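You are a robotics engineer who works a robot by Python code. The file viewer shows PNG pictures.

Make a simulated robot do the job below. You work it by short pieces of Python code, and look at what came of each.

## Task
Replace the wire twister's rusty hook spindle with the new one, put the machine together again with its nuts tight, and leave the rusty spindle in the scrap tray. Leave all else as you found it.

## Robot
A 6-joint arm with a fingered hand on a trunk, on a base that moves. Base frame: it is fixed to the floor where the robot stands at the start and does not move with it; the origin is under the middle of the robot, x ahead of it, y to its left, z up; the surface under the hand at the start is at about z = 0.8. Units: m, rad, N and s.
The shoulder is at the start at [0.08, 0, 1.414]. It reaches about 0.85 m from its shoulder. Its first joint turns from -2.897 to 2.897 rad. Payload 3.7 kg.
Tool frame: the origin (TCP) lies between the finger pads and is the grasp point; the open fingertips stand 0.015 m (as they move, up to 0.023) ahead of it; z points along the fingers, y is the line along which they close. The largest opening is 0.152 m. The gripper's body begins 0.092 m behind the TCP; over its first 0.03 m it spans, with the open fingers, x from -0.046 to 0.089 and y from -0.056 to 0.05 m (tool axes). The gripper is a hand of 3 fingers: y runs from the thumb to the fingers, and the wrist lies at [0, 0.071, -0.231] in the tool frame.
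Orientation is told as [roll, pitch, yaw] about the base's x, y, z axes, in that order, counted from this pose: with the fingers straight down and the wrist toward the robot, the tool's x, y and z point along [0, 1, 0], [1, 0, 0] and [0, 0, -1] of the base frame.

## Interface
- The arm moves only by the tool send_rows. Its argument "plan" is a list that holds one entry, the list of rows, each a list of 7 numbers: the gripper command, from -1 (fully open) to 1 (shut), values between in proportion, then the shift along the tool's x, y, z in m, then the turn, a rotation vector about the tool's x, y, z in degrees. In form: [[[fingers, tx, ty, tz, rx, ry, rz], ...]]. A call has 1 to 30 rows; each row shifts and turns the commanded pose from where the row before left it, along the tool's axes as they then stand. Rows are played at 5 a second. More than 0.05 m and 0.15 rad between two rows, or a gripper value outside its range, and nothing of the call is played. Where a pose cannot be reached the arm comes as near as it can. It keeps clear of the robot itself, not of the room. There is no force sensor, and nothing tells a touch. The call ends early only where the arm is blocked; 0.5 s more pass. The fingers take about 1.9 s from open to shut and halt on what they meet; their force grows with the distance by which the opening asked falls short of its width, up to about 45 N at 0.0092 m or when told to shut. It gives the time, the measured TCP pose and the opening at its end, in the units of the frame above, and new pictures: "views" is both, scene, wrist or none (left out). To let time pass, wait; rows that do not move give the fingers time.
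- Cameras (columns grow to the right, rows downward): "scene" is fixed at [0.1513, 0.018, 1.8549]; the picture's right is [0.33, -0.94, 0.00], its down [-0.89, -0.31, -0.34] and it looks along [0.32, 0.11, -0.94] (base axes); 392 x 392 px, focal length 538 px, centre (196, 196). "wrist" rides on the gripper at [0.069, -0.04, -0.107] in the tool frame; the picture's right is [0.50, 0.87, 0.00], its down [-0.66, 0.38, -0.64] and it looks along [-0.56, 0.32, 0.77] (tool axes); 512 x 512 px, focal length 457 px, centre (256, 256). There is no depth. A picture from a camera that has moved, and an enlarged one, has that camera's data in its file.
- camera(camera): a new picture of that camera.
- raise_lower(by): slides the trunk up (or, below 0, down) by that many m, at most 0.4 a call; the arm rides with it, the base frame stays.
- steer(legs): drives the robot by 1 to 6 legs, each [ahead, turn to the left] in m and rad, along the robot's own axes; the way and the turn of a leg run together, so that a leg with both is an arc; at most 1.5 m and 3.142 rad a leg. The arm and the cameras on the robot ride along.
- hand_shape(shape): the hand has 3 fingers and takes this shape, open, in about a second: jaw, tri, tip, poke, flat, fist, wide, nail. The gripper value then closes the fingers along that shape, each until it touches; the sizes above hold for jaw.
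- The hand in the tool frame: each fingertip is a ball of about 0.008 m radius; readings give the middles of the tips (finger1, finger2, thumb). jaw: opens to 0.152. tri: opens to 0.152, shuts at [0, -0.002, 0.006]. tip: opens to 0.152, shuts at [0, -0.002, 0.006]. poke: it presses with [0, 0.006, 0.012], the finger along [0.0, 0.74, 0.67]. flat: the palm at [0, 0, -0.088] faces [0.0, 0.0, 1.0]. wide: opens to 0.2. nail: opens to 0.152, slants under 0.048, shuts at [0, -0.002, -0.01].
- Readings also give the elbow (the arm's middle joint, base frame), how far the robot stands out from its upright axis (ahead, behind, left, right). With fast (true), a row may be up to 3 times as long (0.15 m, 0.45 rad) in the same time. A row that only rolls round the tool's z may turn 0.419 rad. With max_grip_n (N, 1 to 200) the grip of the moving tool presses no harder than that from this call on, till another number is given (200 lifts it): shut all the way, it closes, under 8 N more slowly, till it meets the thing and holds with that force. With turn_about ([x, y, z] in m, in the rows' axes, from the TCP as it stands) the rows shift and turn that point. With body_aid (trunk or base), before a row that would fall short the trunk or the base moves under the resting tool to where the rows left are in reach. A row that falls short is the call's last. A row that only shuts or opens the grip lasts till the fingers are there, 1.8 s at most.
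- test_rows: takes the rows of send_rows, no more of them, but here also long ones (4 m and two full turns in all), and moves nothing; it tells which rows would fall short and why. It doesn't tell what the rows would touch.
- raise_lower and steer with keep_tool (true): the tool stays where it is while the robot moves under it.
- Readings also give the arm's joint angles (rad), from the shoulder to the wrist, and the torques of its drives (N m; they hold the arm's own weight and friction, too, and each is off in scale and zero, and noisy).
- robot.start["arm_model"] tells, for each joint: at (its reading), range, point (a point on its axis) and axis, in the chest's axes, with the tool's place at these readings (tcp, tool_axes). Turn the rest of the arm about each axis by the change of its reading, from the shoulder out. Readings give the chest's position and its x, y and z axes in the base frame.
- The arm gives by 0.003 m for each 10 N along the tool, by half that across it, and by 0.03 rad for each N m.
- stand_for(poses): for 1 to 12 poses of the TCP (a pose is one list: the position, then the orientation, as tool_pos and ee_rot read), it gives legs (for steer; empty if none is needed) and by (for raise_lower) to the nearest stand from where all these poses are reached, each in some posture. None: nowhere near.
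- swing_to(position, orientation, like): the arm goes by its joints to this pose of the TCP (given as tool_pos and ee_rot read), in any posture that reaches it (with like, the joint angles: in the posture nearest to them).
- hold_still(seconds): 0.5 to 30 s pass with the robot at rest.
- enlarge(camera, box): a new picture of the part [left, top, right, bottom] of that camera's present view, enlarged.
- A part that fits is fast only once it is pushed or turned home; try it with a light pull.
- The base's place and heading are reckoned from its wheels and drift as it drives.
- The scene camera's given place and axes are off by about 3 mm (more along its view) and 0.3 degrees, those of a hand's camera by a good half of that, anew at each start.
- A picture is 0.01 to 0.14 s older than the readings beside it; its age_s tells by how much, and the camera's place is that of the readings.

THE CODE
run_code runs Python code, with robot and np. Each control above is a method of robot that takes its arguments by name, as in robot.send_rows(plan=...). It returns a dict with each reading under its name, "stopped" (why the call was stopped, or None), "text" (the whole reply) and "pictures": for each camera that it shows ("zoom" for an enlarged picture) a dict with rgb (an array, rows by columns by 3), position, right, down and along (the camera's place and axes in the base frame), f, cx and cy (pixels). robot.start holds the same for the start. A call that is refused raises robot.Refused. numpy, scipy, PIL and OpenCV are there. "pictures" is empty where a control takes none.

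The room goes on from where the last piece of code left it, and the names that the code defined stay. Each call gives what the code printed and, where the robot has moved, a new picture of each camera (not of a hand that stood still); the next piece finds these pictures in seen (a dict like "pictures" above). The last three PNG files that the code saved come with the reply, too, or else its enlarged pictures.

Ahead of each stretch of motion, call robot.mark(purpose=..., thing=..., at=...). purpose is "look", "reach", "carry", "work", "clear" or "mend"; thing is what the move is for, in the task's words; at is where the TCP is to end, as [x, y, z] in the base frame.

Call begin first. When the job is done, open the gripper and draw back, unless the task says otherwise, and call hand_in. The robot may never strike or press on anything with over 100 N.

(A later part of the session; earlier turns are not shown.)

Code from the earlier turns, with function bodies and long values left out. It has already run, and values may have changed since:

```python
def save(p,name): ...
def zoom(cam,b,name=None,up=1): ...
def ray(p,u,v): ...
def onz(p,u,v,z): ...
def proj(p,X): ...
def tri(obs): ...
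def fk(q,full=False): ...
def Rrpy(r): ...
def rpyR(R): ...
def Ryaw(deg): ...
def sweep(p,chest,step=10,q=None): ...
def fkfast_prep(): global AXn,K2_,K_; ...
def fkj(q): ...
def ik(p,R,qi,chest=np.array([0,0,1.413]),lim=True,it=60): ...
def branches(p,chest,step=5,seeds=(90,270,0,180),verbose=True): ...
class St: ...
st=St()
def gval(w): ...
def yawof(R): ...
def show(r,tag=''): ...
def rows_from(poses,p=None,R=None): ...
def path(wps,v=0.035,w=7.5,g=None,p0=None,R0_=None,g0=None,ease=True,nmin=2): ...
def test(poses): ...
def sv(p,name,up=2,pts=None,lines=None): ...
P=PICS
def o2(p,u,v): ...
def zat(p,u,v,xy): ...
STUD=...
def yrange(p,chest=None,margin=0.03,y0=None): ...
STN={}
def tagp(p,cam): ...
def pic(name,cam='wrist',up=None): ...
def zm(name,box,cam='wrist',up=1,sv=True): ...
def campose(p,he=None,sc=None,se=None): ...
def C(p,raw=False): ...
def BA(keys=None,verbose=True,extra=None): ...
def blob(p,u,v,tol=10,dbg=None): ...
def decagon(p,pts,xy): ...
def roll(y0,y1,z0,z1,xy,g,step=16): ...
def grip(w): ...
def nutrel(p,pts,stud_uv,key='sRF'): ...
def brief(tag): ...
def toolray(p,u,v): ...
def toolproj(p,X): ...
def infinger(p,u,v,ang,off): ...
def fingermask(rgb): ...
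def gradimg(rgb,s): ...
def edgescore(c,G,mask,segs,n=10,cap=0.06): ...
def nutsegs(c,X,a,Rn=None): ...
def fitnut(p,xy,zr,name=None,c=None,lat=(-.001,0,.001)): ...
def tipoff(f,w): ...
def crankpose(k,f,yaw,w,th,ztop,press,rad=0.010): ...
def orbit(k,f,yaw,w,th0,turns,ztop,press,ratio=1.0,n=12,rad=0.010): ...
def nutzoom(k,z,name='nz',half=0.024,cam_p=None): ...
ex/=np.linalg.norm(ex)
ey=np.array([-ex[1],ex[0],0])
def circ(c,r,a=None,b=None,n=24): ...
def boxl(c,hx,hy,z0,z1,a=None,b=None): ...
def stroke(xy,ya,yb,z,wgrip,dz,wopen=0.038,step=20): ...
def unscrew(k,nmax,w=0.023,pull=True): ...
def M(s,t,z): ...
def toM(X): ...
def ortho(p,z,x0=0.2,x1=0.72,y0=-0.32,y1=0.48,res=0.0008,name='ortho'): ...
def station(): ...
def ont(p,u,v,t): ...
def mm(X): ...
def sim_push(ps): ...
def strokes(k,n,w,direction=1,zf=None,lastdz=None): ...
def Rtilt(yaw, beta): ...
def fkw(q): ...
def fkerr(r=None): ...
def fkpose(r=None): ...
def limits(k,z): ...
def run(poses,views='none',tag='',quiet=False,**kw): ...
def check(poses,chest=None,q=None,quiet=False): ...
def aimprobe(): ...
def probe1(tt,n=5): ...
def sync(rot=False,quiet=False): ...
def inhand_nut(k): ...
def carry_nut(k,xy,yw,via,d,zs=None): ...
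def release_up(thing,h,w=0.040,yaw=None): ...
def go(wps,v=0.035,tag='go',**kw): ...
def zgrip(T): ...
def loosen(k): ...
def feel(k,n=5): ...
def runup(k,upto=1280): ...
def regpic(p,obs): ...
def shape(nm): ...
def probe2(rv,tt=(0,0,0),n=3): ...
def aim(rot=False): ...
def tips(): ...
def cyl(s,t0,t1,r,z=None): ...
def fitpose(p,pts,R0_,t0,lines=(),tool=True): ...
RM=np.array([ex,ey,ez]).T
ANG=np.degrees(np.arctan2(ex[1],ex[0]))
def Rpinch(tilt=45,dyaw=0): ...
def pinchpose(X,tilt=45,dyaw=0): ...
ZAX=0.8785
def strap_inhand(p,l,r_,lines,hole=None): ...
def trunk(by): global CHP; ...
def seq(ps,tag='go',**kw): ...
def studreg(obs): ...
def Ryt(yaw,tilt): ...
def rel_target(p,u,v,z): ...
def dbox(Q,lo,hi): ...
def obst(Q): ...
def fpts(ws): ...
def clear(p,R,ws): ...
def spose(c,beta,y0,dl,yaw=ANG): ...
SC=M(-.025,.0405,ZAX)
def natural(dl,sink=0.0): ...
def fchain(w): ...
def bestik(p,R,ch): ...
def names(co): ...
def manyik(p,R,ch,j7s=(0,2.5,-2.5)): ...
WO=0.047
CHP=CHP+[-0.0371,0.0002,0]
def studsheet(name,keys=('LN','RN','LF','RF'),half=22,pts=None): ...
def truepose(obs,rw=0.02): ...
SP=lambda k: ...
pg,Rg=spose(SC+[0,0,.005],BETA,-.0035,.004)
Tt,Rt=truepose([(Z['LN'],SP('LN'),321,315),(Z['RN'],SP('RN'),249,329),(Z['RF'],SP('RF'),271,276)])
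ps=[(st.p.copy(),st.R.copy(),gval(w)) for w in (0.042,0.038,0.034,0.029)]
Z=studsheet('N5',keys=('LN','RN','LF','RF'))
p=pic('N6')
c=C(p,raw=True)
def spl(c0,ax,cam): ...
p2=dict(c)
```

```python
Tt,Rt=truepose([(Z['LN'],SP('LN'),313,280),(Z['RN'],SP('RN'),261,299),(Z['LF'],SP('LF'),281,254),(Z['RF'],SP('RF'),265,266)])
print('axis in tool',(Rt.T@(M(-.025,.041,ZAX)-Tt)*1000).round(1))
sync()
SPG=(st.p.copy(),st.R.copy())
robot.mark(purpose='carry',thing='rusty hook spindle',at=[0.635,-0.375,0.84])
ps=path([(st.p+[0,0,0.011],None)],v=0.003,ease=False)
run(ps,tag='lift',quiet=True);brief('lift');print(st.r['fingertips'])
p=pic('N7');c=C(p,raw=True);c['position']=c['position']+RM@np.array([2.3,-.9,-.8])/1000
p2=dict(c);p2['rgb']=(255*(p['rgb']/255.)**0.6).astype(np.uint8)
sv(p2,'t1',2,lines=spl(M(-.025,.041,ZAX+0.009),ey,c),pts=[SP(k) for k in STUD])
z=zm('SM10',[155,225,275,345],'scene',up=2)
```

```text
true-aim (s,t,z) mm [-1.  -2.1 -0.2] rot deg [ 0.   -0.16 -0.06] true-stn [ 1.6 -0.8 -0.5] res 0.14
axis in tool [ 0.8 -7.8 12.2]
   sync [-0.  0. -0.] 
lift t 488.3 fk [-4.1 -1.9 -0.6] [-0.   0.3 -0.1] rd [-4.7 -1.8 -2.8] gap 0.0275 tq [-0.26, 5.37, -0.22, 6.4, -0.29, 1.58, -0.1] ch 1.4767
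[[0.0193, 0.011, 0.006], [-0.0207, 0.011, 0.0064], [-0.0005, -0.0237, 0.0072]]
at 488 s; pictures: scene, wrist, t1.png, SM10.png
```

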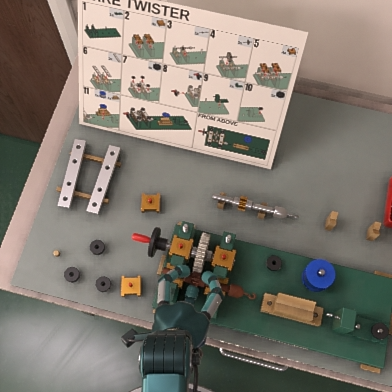

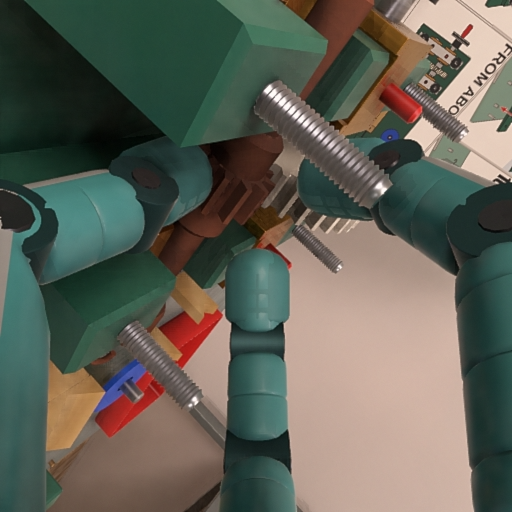

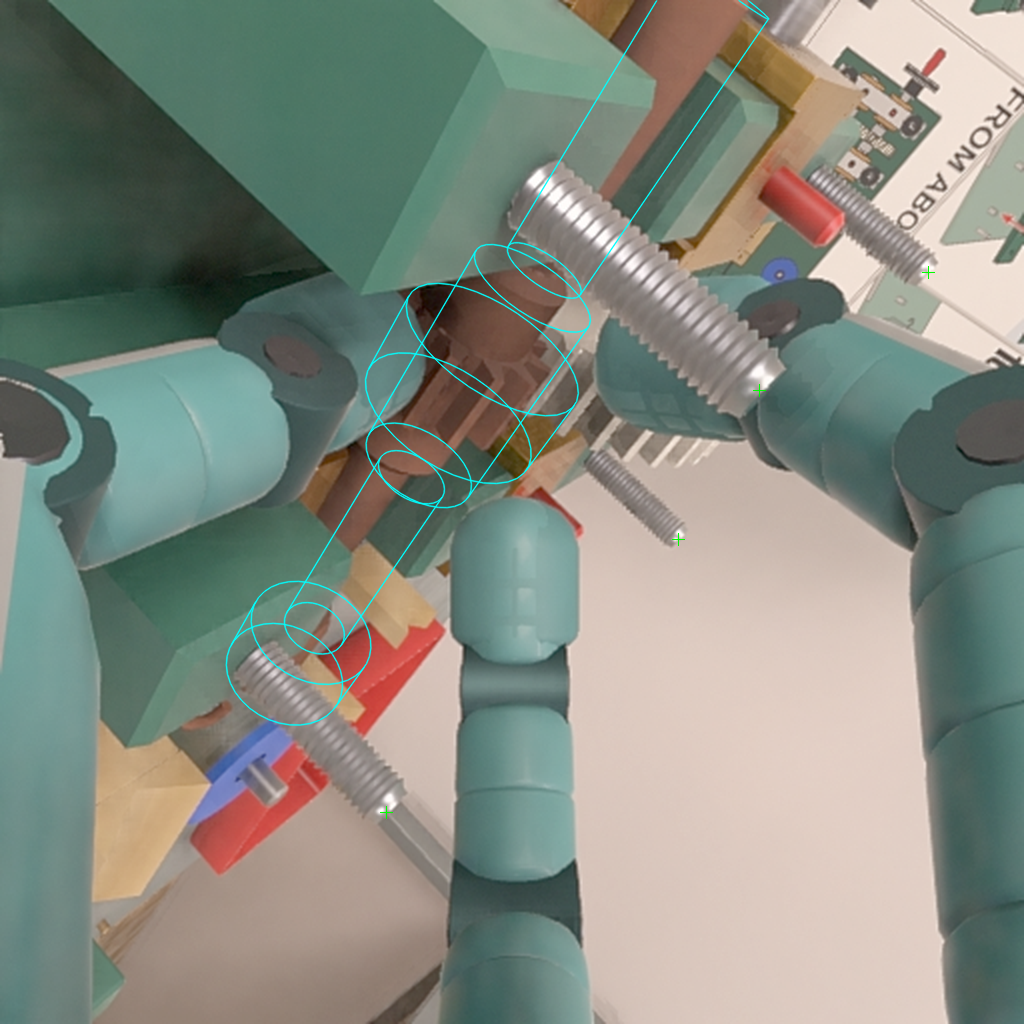

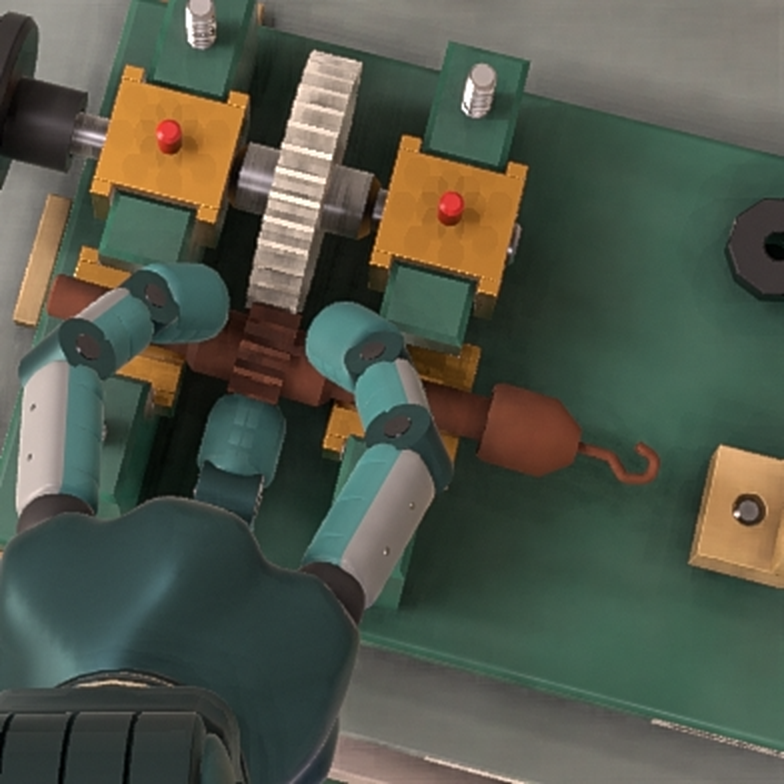

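```python
SC=M(-.025,.0405,ZAX)
def cl(p,R,ws): return {k:float(v) for k,v in clear(p,R,ws).items() if v<6}
p,R=spose(SC,55,-.0078,.0067);print('last try, shut',cl(p,R,(.018,.018,.032)),cl(p,R,(.012,.012,.032)))
for b in (57,59,61,63):
    for y0,dl in ((-.0115,.002),(-.0115,.0005),(-.0135,0.0)):
        wo=2*(0.0205-y0+0.002-0.0103);p,R=spose(SC,b,y0,dl)
        print(b,y0,dl,round(wo,4),[cl(p,R,(w,w,max(w,wo-.004))) for w in(wo,0.038,0.028,0.018,0.012)])
zm('SM11',[120,215,190,285],'scene',up=2)
sv(P['SC1'],'t1',2) if 'SC1' in P else None
```

```text
last try, shut {'cpill': 5.7, 'stud': -0.3, 'gear': 2.7} {'stud': -1.3, 'gear': 1.4}
57 -0.0115 0.002 0.0474 [{'cpill': -0.1}, {'cpill': -0.4}, {'cpill': 0.5, 'stud': 4.9, 'gear': 3.6}, {'cpill': 3.0, 'stud': 2.4, 'gear': -0.2}, {'cpill': 5.0, 'stud': 1.1, 'gear': -2.2}]
57 -0.0115 0.0005 0.0474 [{'cpill': -1.3}, {'cpill': -1.6}, {'cpill': -0.5, 'stud': 5.4, 'gear': 3.2}, {'cpill': 2.2, 'stud': 2.7, 'gear': -0.9}, {'cpill': 4.2, 'stud': 1.4, 'gear': -3.1}]
57 -0.0135 0.0 0.0514 [{'cpill': 0.7}, {'cpill': -0.9}, {'cpill': 0.2, 'gear': 3.1}, {'cpill': 2.4, 'stud': 4.7, 'gear': -1.1}, {'cpill': 4.2, 'stud': 3.4, 'gear': -3.5}]
59 -0.0115 0.002 0.0474 [{'cpill': 0.7}, {'cpill': 0.3}, {'cpill': 1.0, 'stud': 3.1, 'gear': 3.9}, {'cpill': 3.4, 'stud': 0.6, 'gear': 0.2}, {'cpill': 5.5, 'stud': -0.6, 'gear': -1.8}]
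59 -0.0115 0.0005 0.0474 [{'cpill': -0.5}, {'cpill': -0.9}, {'cpill': -0.0, 'stud': 3.6, 'gear': 3.4}, {'cpill': 2.6, 'stud': 0.9, 'gear': -0.6}, {'cpill': 4.6, 'stud': -0.4, 'gear': -2.7}]
59 -0.0135 0.0 0.0514 [{'cpill': 1.4}, {'cpill': -0.2}, {'cpill': 0.7, 'stud': 5.6, 'gear': 3.3}, {'cpill': 2.8, 'stud': 2.9, 'gear': -0.8}, {'cpill': 4.6, 'stud': 1.6, 'gear': -3.1}]
61 -0.0115 0.002 0.0474 [{'cpill': 1.4}, {'cpill': 1.1, 'stud': 4.6}, {'cpill': 1.6, 'stud': 1.3, 'gear': 4.3}, {'cpill': 3.9, 'stud': -1.2, 'gear': 0.6}, {'cpill': 5.8, 'stud': -2.3, 'gear': -1.3}]
61 -0.0115 0.0005 0.0474 [{'cpill': 0.2}, {'cpill': -0.2, 'stud': 5.1}, {'cpill': 0.5, 'stud': 1.7, 'gear': 3.7}, {'cpill': 3.0, 'stud': -0.9, 'gear': -0.2}, {'cpill': 5.0, 'stud': -2.2, 'gear': -2.3}]
61 -0.0135 0.0 0.0514 [{'cpill': 2.0}, {'cpill': 0.5}, {'cpill': 1.2, 'stud': 3.8, 'gear': 3.5}, {'cpill': 3.2, 'stud': 1.1, 'gear': -0.5}, {'cpill': 5.0, 'stud': -0.2, 'gear': -2.7}]
63 -0.0115 0.002 0.0474 [{'cpill': 2.2}, {'cpill': 1.8, 'stud': 2.8}, {'cpill': 2.2, 'stud': -0.4, 'gear': 4.6}, {'cpill': 4.3, 'stud': -3.0, 'gear': 1.0}, {'stud': -4.0, 'gear': -0.8}]
63 -0.0115 0.0005 0.0474 [{'cpill': 1.0}, {'cpill': 0.6, 'stud': 3.3}, {'cpill': 1.1, 'stud': -0.1, 'gear': 4.0}, {'cpill': 3.4, 'stud': -2.6, 'gear': 0.1}, {'cpill': 5.4, 'stud': -3.9, 'gear': -1.9}]
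63 -0.0135 0.0 0.0514 [{'cpill': 2.7}, {'cpill': 1.2, 'stud': 5.3}, {'cpill': 1.7, 'stud': 1.9, 'gear': 3.8}, {'cpill': 3.6, 'stud': -0.6, 'gear': -0.1}, {'cpill': 5.4, 'stud': -1.9, 'gear': -2.3}]
at 488 s; pictures: SM11.png, t1.png
```

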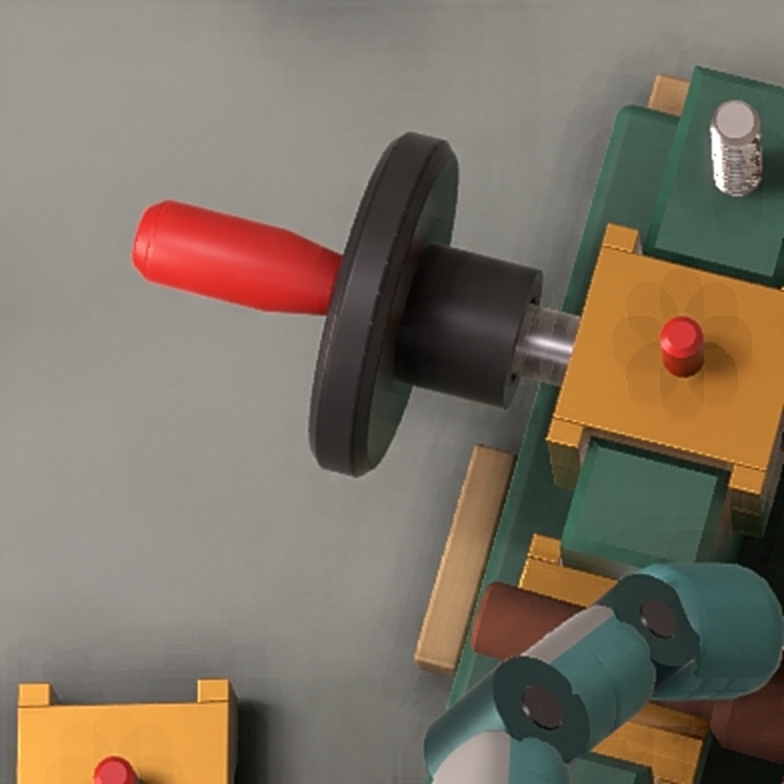

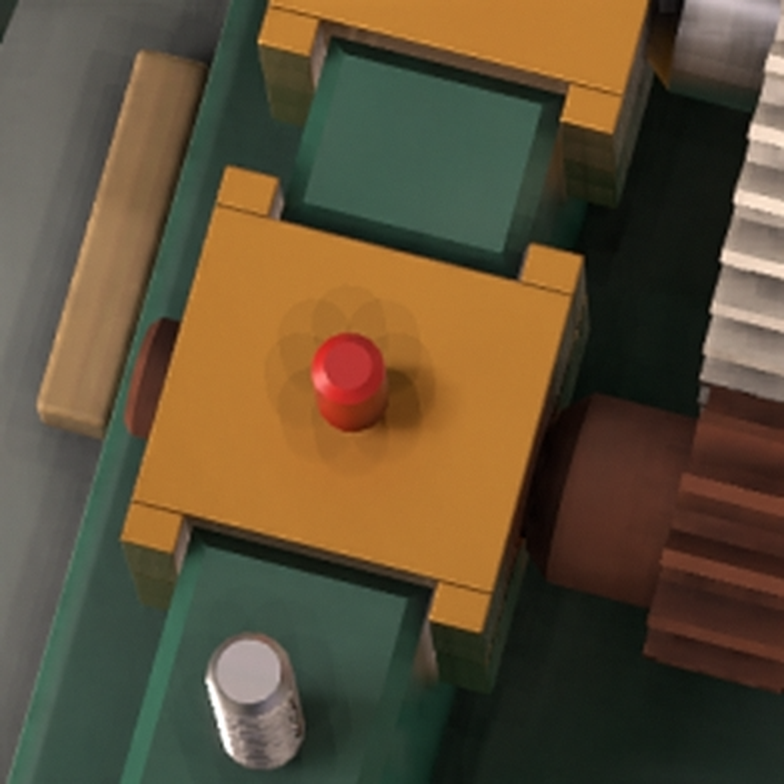

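```python
sync()
BETA=61;WO=0.050
pg,Rg=spose(SC,BETA,-.0125,.001)
OFF=RM@np.array([-0.5,-2.3,-0.9])/1000
pa=pg-OFF
robot.mark(purpose='mend',thing='rusty hook spindle',at=list(pg))
x0=st.p.copy()
ps=[(x0+[0,0,-.003],st.R,gval(0.034)),(x0+[0,0,-.006],Rtilt(ANG,56),gval(0.041)),(x0+[0,0,-.0085]+ex*.001,Rtilt(ANG,58),gval(0.048)),(pa-ex*.003,Rtilt(ANG,60),gval(0.051)),(pa,Rg,gval(0.051))]
for p,R,g in ps: print(mm(p+OFF),cl(p+OFF,R,((1-g)*.076,)*3),round(np.hypot(*(mm(p+OFF+R@fchain((1-g)*.076)[2][0])[[0,2]]-[-25,878.5]))-20.5,1))
seq(ps,'deeper');print(st.r['fingertips']);sync()
Z=studsheet('N8',keys=('LN','RN','LF','RF'))
z=zm('SM12',[160,245,240,325],'scene',up=2)
```

```text
sync [0.1 0.  0.2] 
[-30.   40.  899.2] {} -3.6
[-30.   40.  896.2] {'cpill': 5.2} 0.3
[-29.   40.  893.7] {'cpill': 3.4} 3.8
[-27.6  40.5 892.6] {'cpill': 2.7} 4.8
[-24.6  40.5 892.6] {'cpill': 1.9} 2.8
  check: n 5 worst 0.0 margin 0.745 max dq 0.07 end q [-0.36 -0.29  0.    1.71 -0.11 -1.07  0.31]
deeper t 489.7 fk [-2.5 -0.7 -0.1] [-0.1  0.1 -0. ] rd [ 0.1 -1.5 -1.8] gap 0.0501 tq [-0.08, 1.73, -0.33, 5.0, -0.11, 0.66, -0.14] ch 1.4766
[[0.0297, 0.016, 0.0057], [-0.0296, 0.017, 0.0057], [-0.0001, -0.0346, 0.0063]]
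   sync [ 0.  -0.   0.1]
at 490 s; pictures: scene, wrist, N8.png, SM12.png
```

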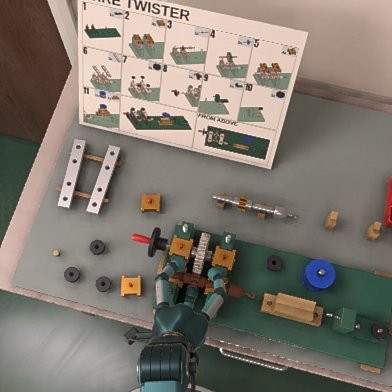

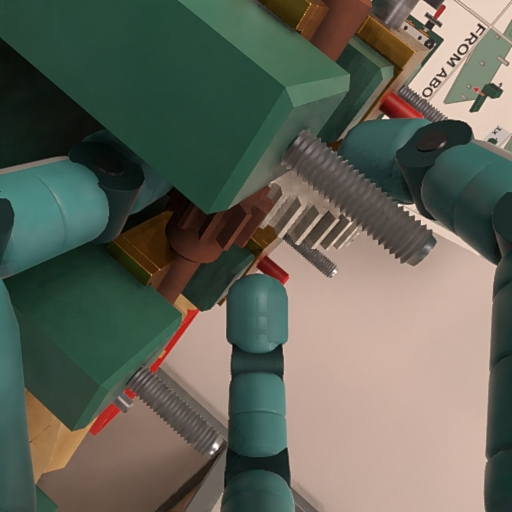

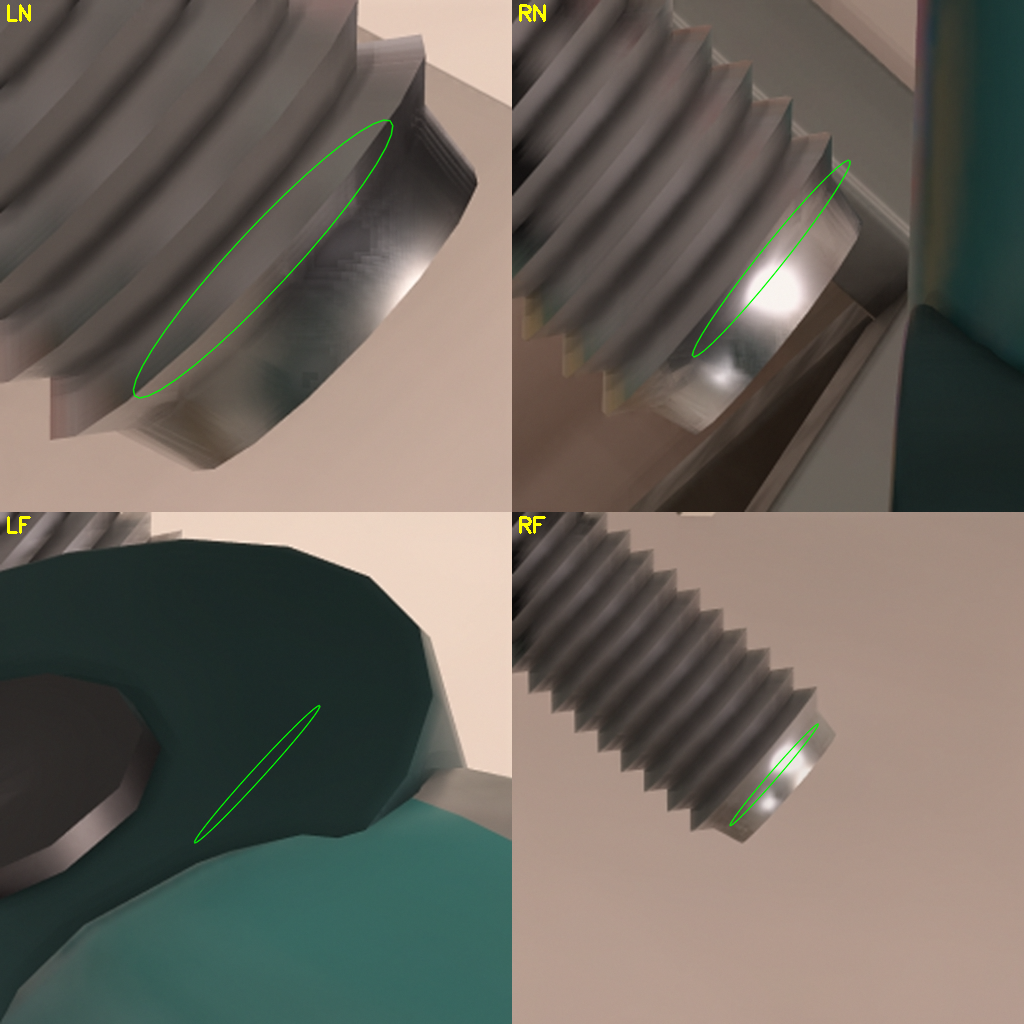

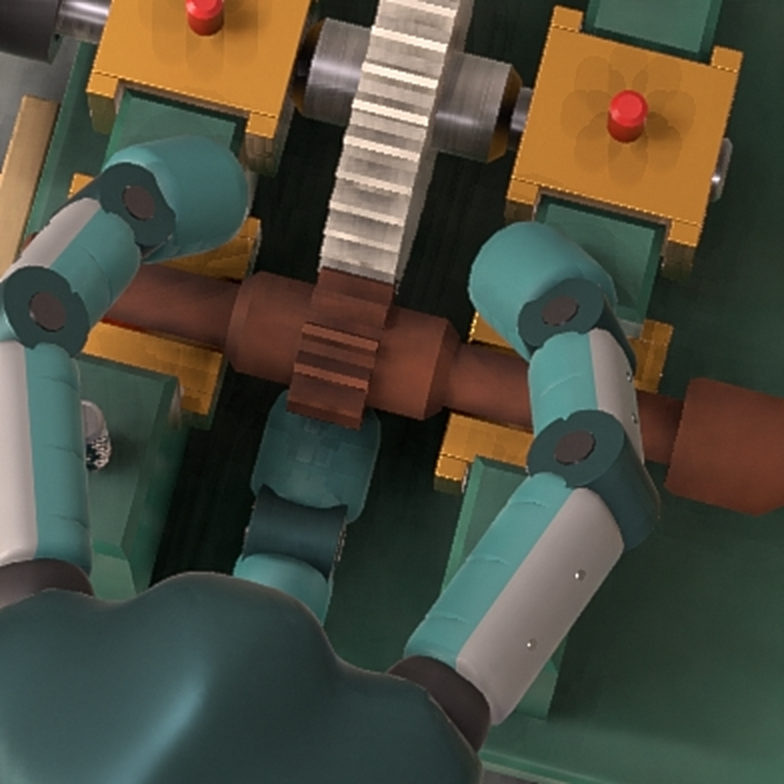

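```python
Tt,Rt=truepose([(Z['LN'],SP('LN'),338.5,325.5),(Z['RN'],SP('RN'),266.5,329),(Z['RF'],SP('RF'),276.5,276.5)])
print('true-goal',((Tt-pg)@RM*1000).round(1),cl(Tt,Rt,(WO,)*3),'axis in tool',(Rt.T@(SC-Tt)*1000).round(1))
robot.mark(purpose='reach',thing='rusty hook spindle',at=list(pg))
ps=[(st.p.copy(),st.R.copy(),gval(w)) for w in (0.044,0.038,0.032,0.026,0.019)]
run(ps,tag='grip',quiet=True,max_grip_n=22);brief('grip');print(st.r['fingertips'])
z=zm('SM13',[155,225,275,345],'scene',up=2)
p=pic('N9');c=C(p,raw=True);c['position']=c['position']+Tt-STN[Z['LN']['stn']][0]
p2=dict(c);p2['rgb']=(255*(p['rgb']/255.)**0.6).astype(np.uint8)
sv(p2,'t1',2,lines=spl(M(-.025,.041,ZAX),ey,c),pts=[SP(k) for k in STUD])
```

```text
true-aim (s,t,z) mm [-0.3 -1.4 -1.3] rot deg [-0.05 -0.06 -0.13] true-stn [ 2.  -0.8 -1. ] res 0.06
true-goal [ 0.2  0.9 -0.3] {'cpill': 1.3} axis in tool [ -0.9 -12.3   6.2]
grip t 491.7 fk [-3.8 -1.3 -0.3] [-0.1  0.2 -0.1] rd [-3.3 -1.4 -2. ] gap 0.035 tq [0.06, 3.91, -0.72, 5.58, -0.32, 1.26, -0.12] ch 1.4767
[[0.0111, 0.0068, 0.0009], [-0.0102, 0.006, -0.0003], [-0.0001, -0.0248, 0.0051]]
at 492 s; pictures: scene, wrist, SM13.png, t1.png
```

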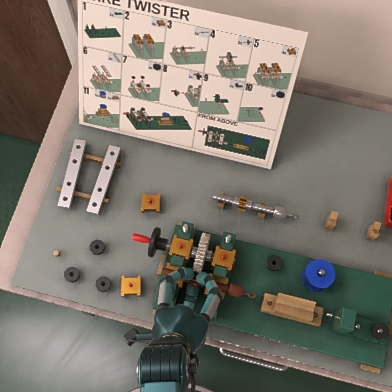

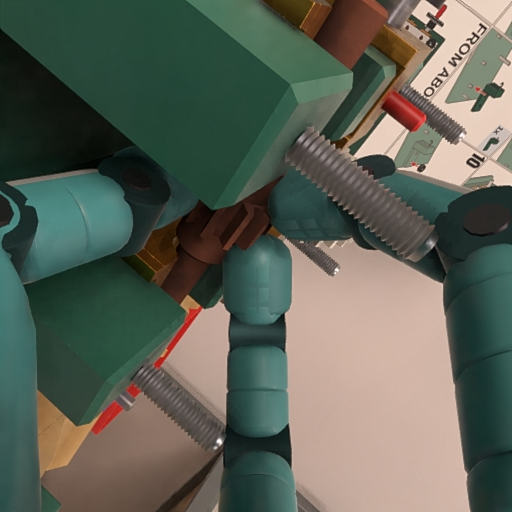

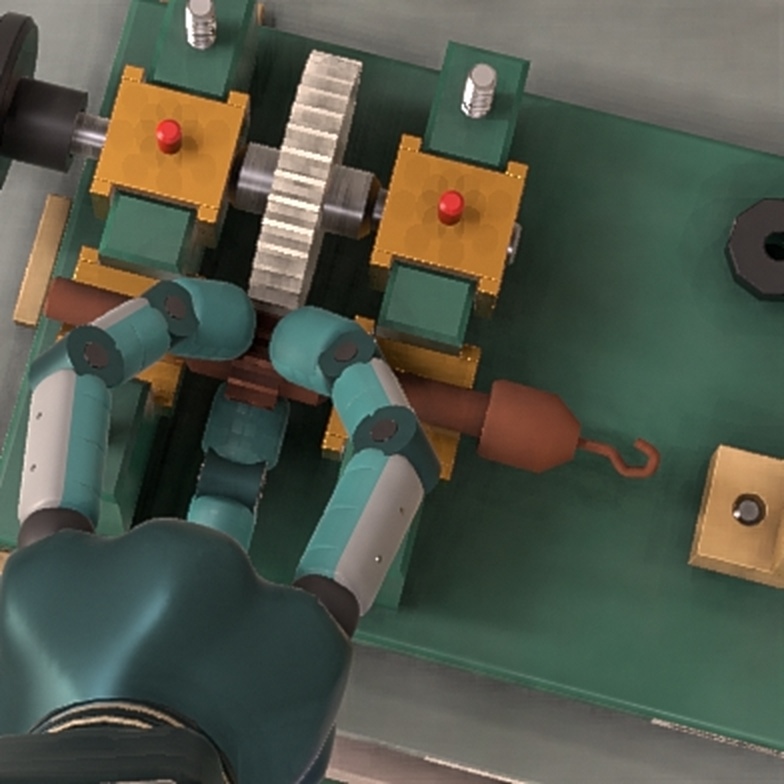

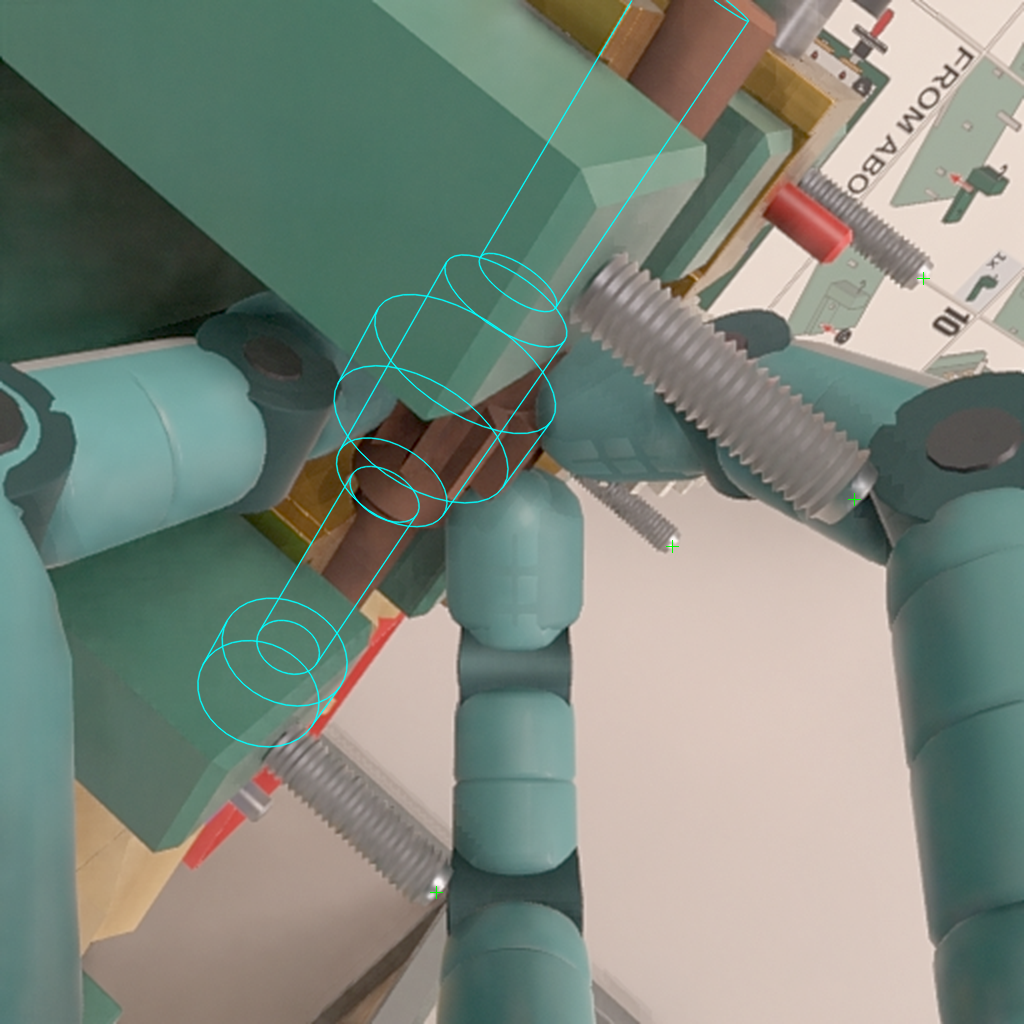

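```python
sync()
robot.mark(purpose='carry',thing='rusty hook spindle',at=[0.635,-0.375,0.84])
ps=path([(st.p+[0,0,0.011],None)],v=0.003,ease=False)
run(ps,tag='lift',quiet=True);brief('lift');print(st.r['fingertips'])
p=pic('N10');c=C(p,raw=True);c['position']=c['position']+Tt-STN[Z['LN']['stn']][0]
p2=dict(c);p2['rgb']=(255*(p['rgb']/255.)**0.6).astype(np.uint8)
sv(p2,'t1',2,lines=spl(M(-.025,.041,ZAX+0.013),ey,c),pts=[SP(k) for k in STUD])
z=zm('SM14',[155,225,275,345],'scene',up=2)
```

```text
sync [ 0.1 -0.1  0. ] 
lift t 493.0 fk [-2.4 -0.2 -0.2] [-0.   0.1  0. ] rd [-0.8 -1.6 -2.5] gap 0.0343 tq [0.27, 3.48, -0.47, 5.41, -0.25, 0.93, -0.13] ch 1.476
[[0.0111, 0.0068, 0.0009], [-0.0092, 0.0055, 0.0011], [-0.0001, -0.0248, 0.0051]]
at 493 s; pictures: scene, wrist, t1.png, SM14.png
```

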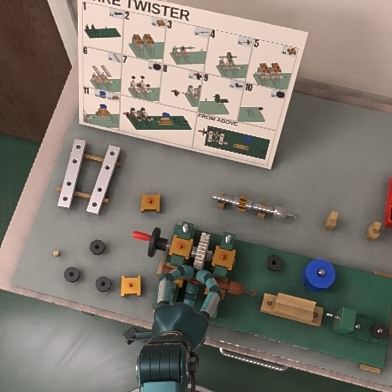

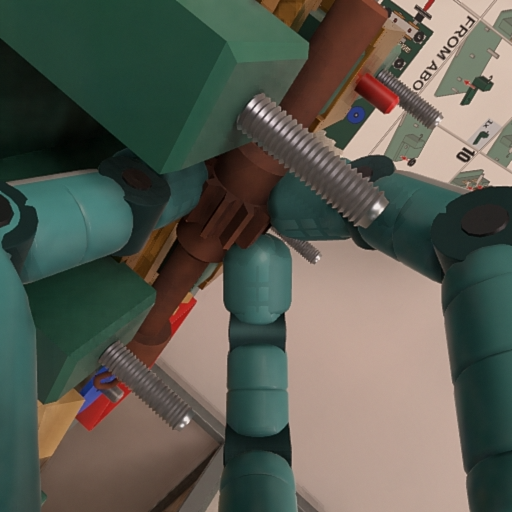

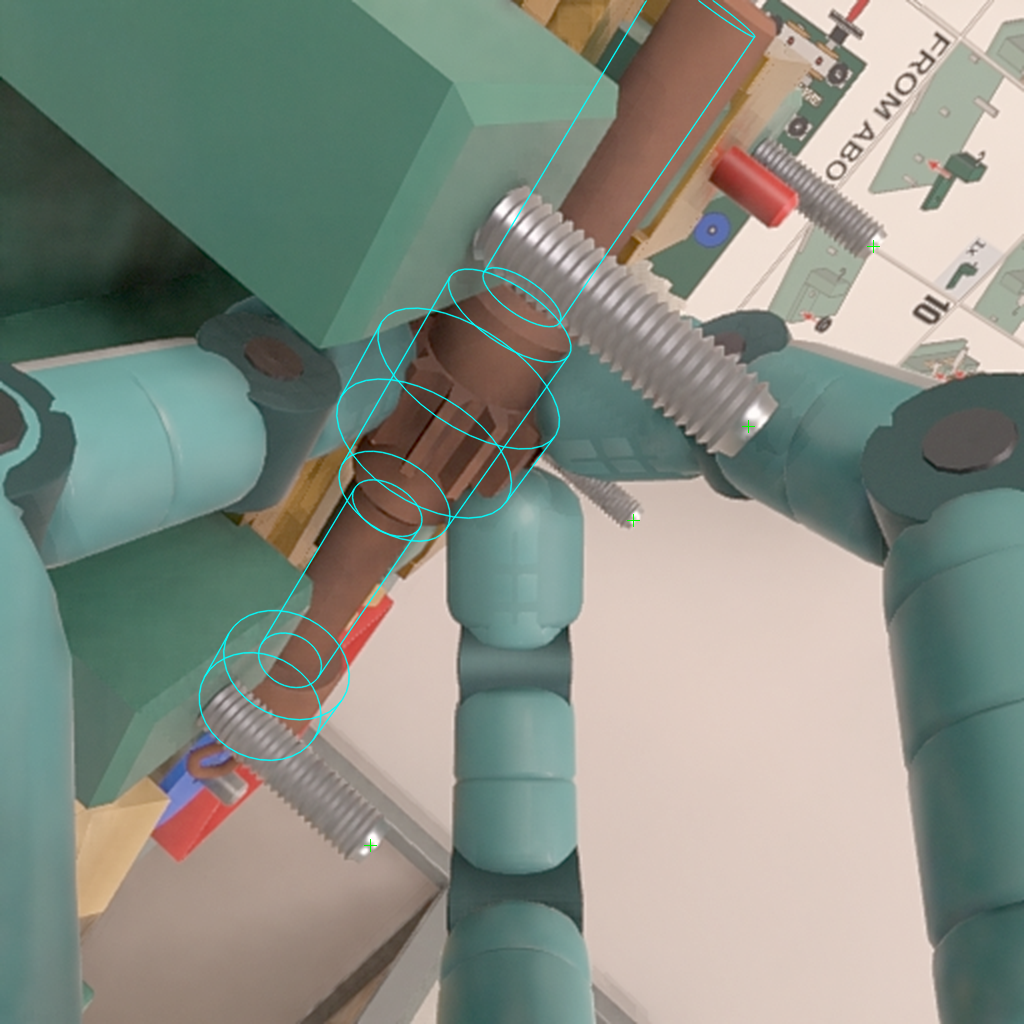

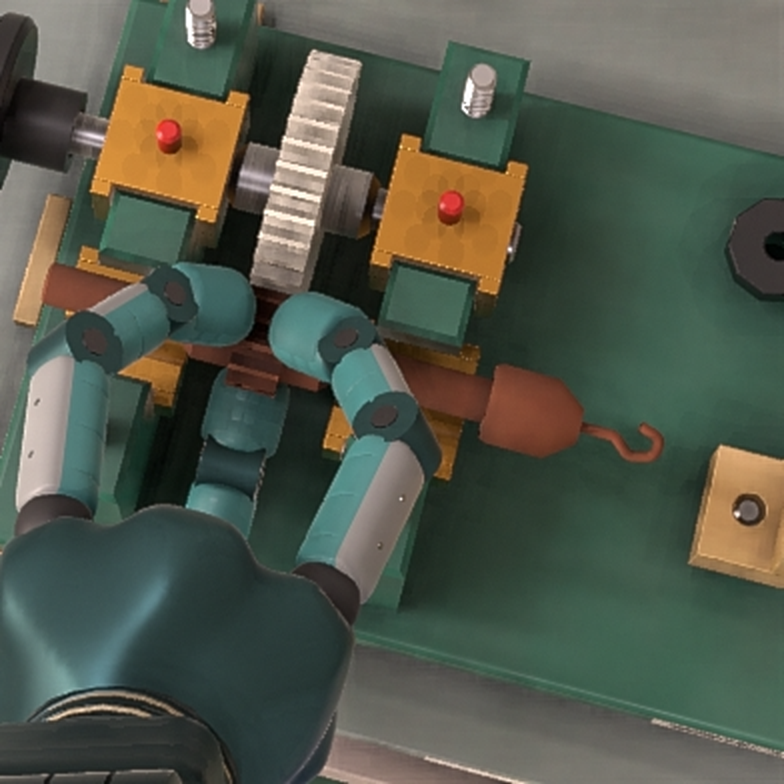

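```python
sync(True)
c=C(P['ST1']);print('near-left',onz(c,742/2,590/2,0.849),'inner',onz(c,772/2,552/2,0.849),'left edge far',onz(c,783/2,222/2,0.849))
cw=C(P['N1'],raw=True)
for (u,v) in ((422,594),(205,831),(302,755)): print(onz(cw,u/2,v/2,0.849).round(3))
print(tri([(cw,205/2,831/2),(C(P['N10'],raw=True),180/2,861/2)]))
for k in P:
    if P[k].get('cam')=='wrist' and P[k]['f']<500:
        c=C(P[k]);X=np.array([0.64,-0.35,0.83]);u=proj(c,X)
        if (X-c['position'])@c['along']>0 and 20<u[0]<490 and 20<u[1]<490: print(k,u.round(),np.round(c['position'],2))
```

```text
sync [ 0.   0.  -0.1] [ 0.05 -0.03 -0.01]
near-left [ 0.5679 -0.2367  0.849 ] inner [ 0.5802 -0.2417  0.849 ] left edge far [ 0.6687 -0.2251  0.849 ]
[ 0.671 -0.225  0.849]
[ 0.584 -0.432  0.849]
[ 0.678 -0.419  0.849]
(array([ 0.583 , -0.4286,  0.8497]), [np.float64(0.0006151898168746911), np.float64(0.0006151898168747375)])
_w [135. 368.] [0.22 0.14 0.91]
N1 [145. 353.] [0.2  0.13 0.96]
N6 [157. 378.] [0.21 0.14 0.92]
N7 [154. 373.] [0.21 0.14 0.93]
N9 [137. 368.] [0.22 0.14 0.91]
N10 [129. 363.] [0.22 0.14 0.92]
at 493 s; pictures: scene, wrist
```

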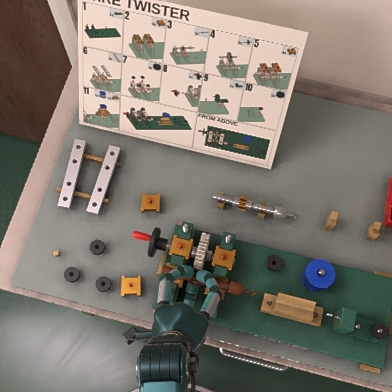

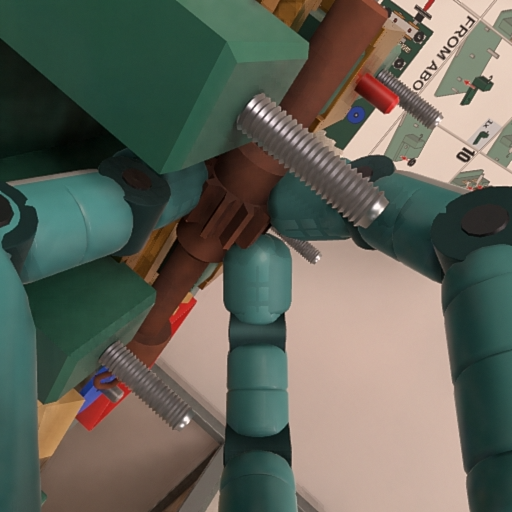

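```python
AXT=np.array([-0.0005,-0.0085,0.0075])   # spindle axis (pinion centre) in the tool
def Rtray(yaw,lean): return Rtilt(yaw,-lean)
for yw,ln in ((-175,25),(-175,32),(-182,25),(-188,22),(-188,28)):
    R=Rtray(yw,ln);p=np.array([0.634,-0.36,0.831])-R@AXT
    print(yw,ln,[(float(round(chz,2)),)+(lambda o:(o[0],float(o[1][3]),float(o[1][5])))(manyik(p,R,[CHP[0],0,chz],(2.5,))) for chz in np.arange(0.95,1.22,0.05)])
print(manyik(p,R,[CHP[0],0,1.1],(2.5,)))
```

```text
-175 25 [(0.95, 0.0, 0.4, -1.07), (1.0, 0.0, 0.5, -1.05), (1.05, 0.0, 0.47, -0.98), (1.1, 0.001, 0.19, -0.83), (1.15, 0.0101, 0.5, -0.86), (1.2, 0.0259, 0.49, -0.79)]
-175 32 [(0.95, 0.0, 0.74, -1.11), (1.0, 0.0, 0.76, -1.06), (1.05, 0.0, 0.72, -0.99), (1.1, 0.0, 0.61, -0.91), (1.15, 0.001, 0.19, -0.78), (1.2, 0.0191, 0.03, -0.7)]
-182 25 [(0.95, 0.0, 0.69, -1.1), (1.0, 0.0, 0.74, -1.06), (1.05, 0.0, 0.72, -0.98), (1.1, 0.0, 0.64, -0.88), (1.15, 0.0, 0.43, -0.75), (1.2, 0.0085, 0.03, -0.53)]
-188 22 [(0.95, 0.0, 0.69, -1.1), (1.0, 0.0, 0.74, -1.05), (1.05, 0.0, 0.74, -0.97), (1.1, 0.0, 0.67, -0.87), (1.15, 0.0, 0.51, -0.72), (1.2, 0.0178, 0.29, -0.56)]
-188 28 [(0.95, 0.0, 0.91, -1.1), (1.0, 0.0, 0.94, -1.03), (1.05, 0.0, 0.92, -0.95), (1.1, 0.0, 0.85, -0.85), (1.15, 0.0, 0.73, -0.73), (1.2, 0.0, 0.45, -0.57)]
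(0.0, array([ 0.63,  1.03,  0.  ,  0.85,  0.62, -0.85,  2.51]))
at 493 s; pictures: none, as the robot has not moved
```

```python
x0=st.p.copy();YT,LT=-185,27
RT=Rtray(YT,LT)
mid=np.array([0.535,-0.24,0.985])
wps=[(x0+[0,0,0.025],Ryt(ANG,58)),(x0+[0.012,0,0.065],Ryt(ANG,50)),((0.40,0.01,1.005),Ryt(-40,43)),((0.47,-0.11,1.01),Ryt(-110,34)),(mid,Rtray(-178,27))]
ps=path(wps,v=0.03,w=7.0);print(len(ps))
def spends(p,R): return [p+R@(AXT+[t,0,0]) for t in(0.061,-0.07,-0.114)]
for i in range(0,len(ps),3):
    p,R,g=ps[i];print(i,check(ps[:i+1],quiet=True)[2].round(2),p.round(3),[float(e[2].round(3)) for e in spends(p,R)],min(clear(p,R,(.012,.012,.034)).values()))
w_,m_,qq=check(ps)
for chz in np.arange(1.478,1.14,-0.04):
    qq,e=ik(ps[-1][0],ps[-1][1],qq,np.array([CHP[0],0,chz]));print(round(chz,3),round(e,4),qq.round(2))
pT=np.array([0.634,-0.36,0.831])-RT@AXT
ps2=path([((0.60,-0.33,0.955),RT),(pT+[0,0,0.065],RT),(pT,RT)],p0=ps[-1][0],R0_=ps[-1][1]);check(ps2,chest=[CHP[0],0,1.15],q=qq)
print(robot.test_rows(plan=[rows_from(ps[:30])])['text'])
```

```text
30
0 [-0.35 -0.3   0.    1.83 -0.09 -1.21  0.28] [0.336 0.08  0.919] [0.908, 0.908, 0.908] 10.3
3 [-0.23 -0.14  0.    2.04  0.07 -1.73  0.27] [0.358 0.076 0.981] [0.976, 0.963, 0.958] 39.1
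6 [ 0.   -0.05  0.    2.02  0.33 -1.82  0.4 ] [0.382 0.041 0.999] [1.009, 0.965, 0.95] 55.6
9 [ 0.2   0.03  0.    1.93  0.57 -1.84  0.58] [0.405 0.003 1.006] [1.027, 0.96, 0.938] 63.0
12 [ 0.32  0.1   0.    1.83  0.75 -1.77  0.8 ] [ 0.426 -0.031  1.008] [1.036, 0.958, 0.932] 77.1
15 [ 0.42  0.16  0.    1.72  0.89 -1.66  1.02] [ 0.446 -0.066  1.009] [1.04, 0.961, 0.934] 105.3
18 [ 0.5   0.23  0.    1.59  1.   -1.52  1.24] [ 0.466 -0.102  1.01 ] [1.038, 0.968, 0.945] 143.7
21 [ 0.54  0.28  0.    1.49  1.04 -1.31  1.46] [ 0.486 -0.14   1.008] [1.03, 0.975, 0.957] 159.0
24 [ 0.57  0.34  0.    1.37  1.03 -1.08  1.69] [ 0.506 -0.179  1.001] [1.014, 0.98, 0.968] 165.0
27 [ 0.58  0.42  0.    1.21  0.97 -0.84  1.94] [ 0.525 -0.219  0.991] [0.994, 0.982, 0.978] 158.1
  check: n 30 worst 0.0 margin 0.155 max dq 0.26 end q [ 0.58  0.47  0.    1.11  0.93 -0.73  2.09]
1.478 0.0 [ 0.58  0.47  0.    1.11  0.93 -0.73  2.09]
1.438 0.0 [ 0.58  0.47  0.    1.27  0.8  -0.83  2.26]
1.398 0.0 [ 0.58  0.48  0.    1.4   0.72 -0.93  2.39]
1.358 0.0 [ 0.58  0.51  0.    1.5   0.67 -1.03  2.49]
1.318 0.0 [ 0.58  0.55  0.    1.59  0.63 -1.14  2.58]
1.278 0.0 [ 0.58  0.61  0.    1.65  0.6  -1.23  2.65]
1.238 0.0 [ 0.58  0.68  0.    1.69  0.58 -1.33  2.72]
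1.198 0.0 [ 0.58  0.76  0.    1.72  0.57 -1.41  2.77]
1.158 0.0 [ 0.58  0.84  0.    1.73  0.56 -1.49  2.82]
  check: n 9 worst 0.0 margin 0.193 max dq 0.19 end q [ 0.64  1.06  0.    0.63  0.79 -0.75  2.27]
every row is in reach
fingertips at the last pose, as now bent (base frame): [[0.53, -0.252, 0.98], [0.529, -0.231, 0.98], [0.559, -0.24, 0.991]]
at 493 s; pictures: scene, wrist
```

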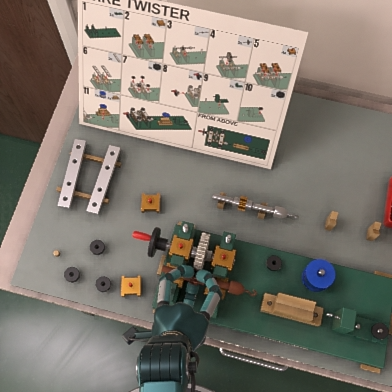

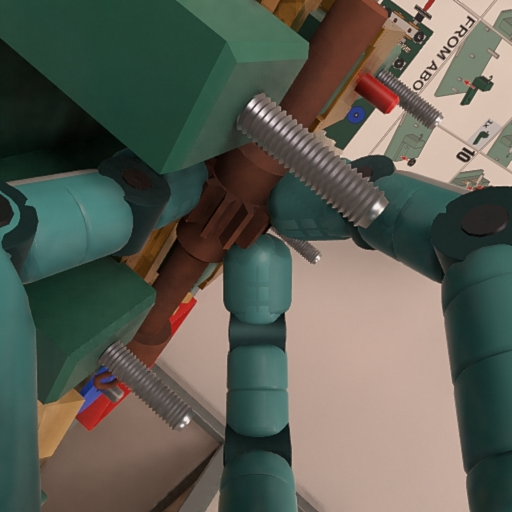

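```python
wps=[(x0+[0,0,0.025],Ryt(ANG,58),st.g,0.012),(x0+[0.012,0,0.065],Ryt(ANG,50),st.g,0.022),((0.40,0.01,1.005),Ryt(-40,43)),((0.47,-0.11,1.01),Ryt(-110,35)),(mid,Rtray(-178,29))]
ps=path(wps,v=0.03,w=7.8);print(len(ps))
seq(ps,'carry');print(st.r['fingertips'])
p=pic('N11');c=C(p,raw=True);tp,tR=STN[p['stn']]
sv(c,'t1',2,lines=spl(tp+tR@AXT,tR[:,0],c))
```

```text
29
  check: n 29 worst 0.0 margin 0.156 max dq 0.21 end q [ 0.59  0.46  0.    1.11  0.99 -0.71  2.03]
carry t 499.3 fk [-1.9 -1.1  0. ] [ 0.  -0.1 -0.3] rd [ 0.3 -1.6 -0.8] gap 0.0185 tq [0.38, 12.26, -0.22, 5.43, 0.66, 0.5, -0.11] ch 1.476
[[0.0151, 0.0093, 0.0055], [-0.0145, 0.0084, 0.0061], [0.0005, -0.0178, 0.0056]]
at 499 s; pictures: scene, wrist, t1.png
```

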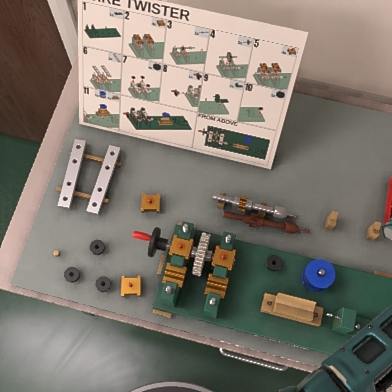

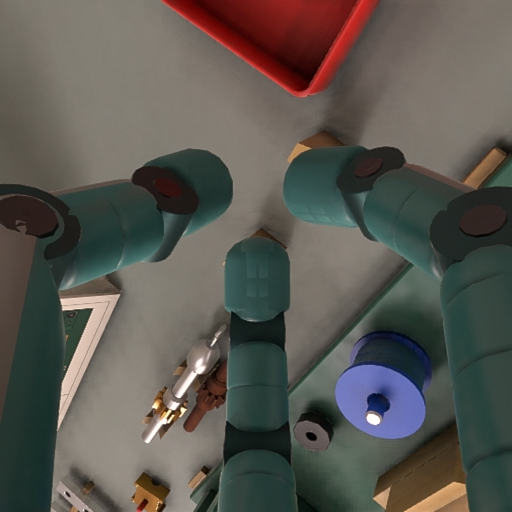

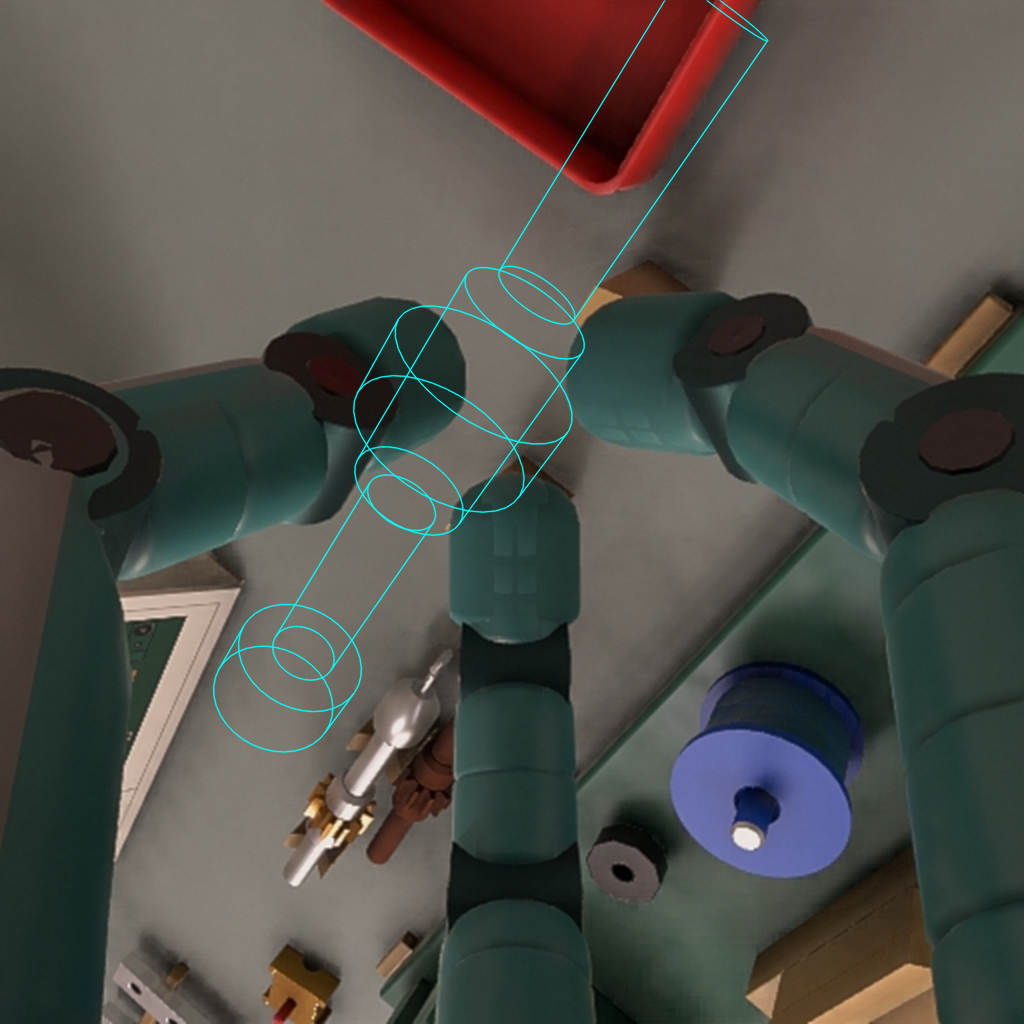

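```python
zm('X1',[205,160,320,275],'scene',up=2);zm('X2',[135,205,255,325],'scene',up=2);zm('X3',[120,300,270,450],'wrist',up=2)
```

```text
at 499 s; pictures: X1.png, X2.png, X3.png
```

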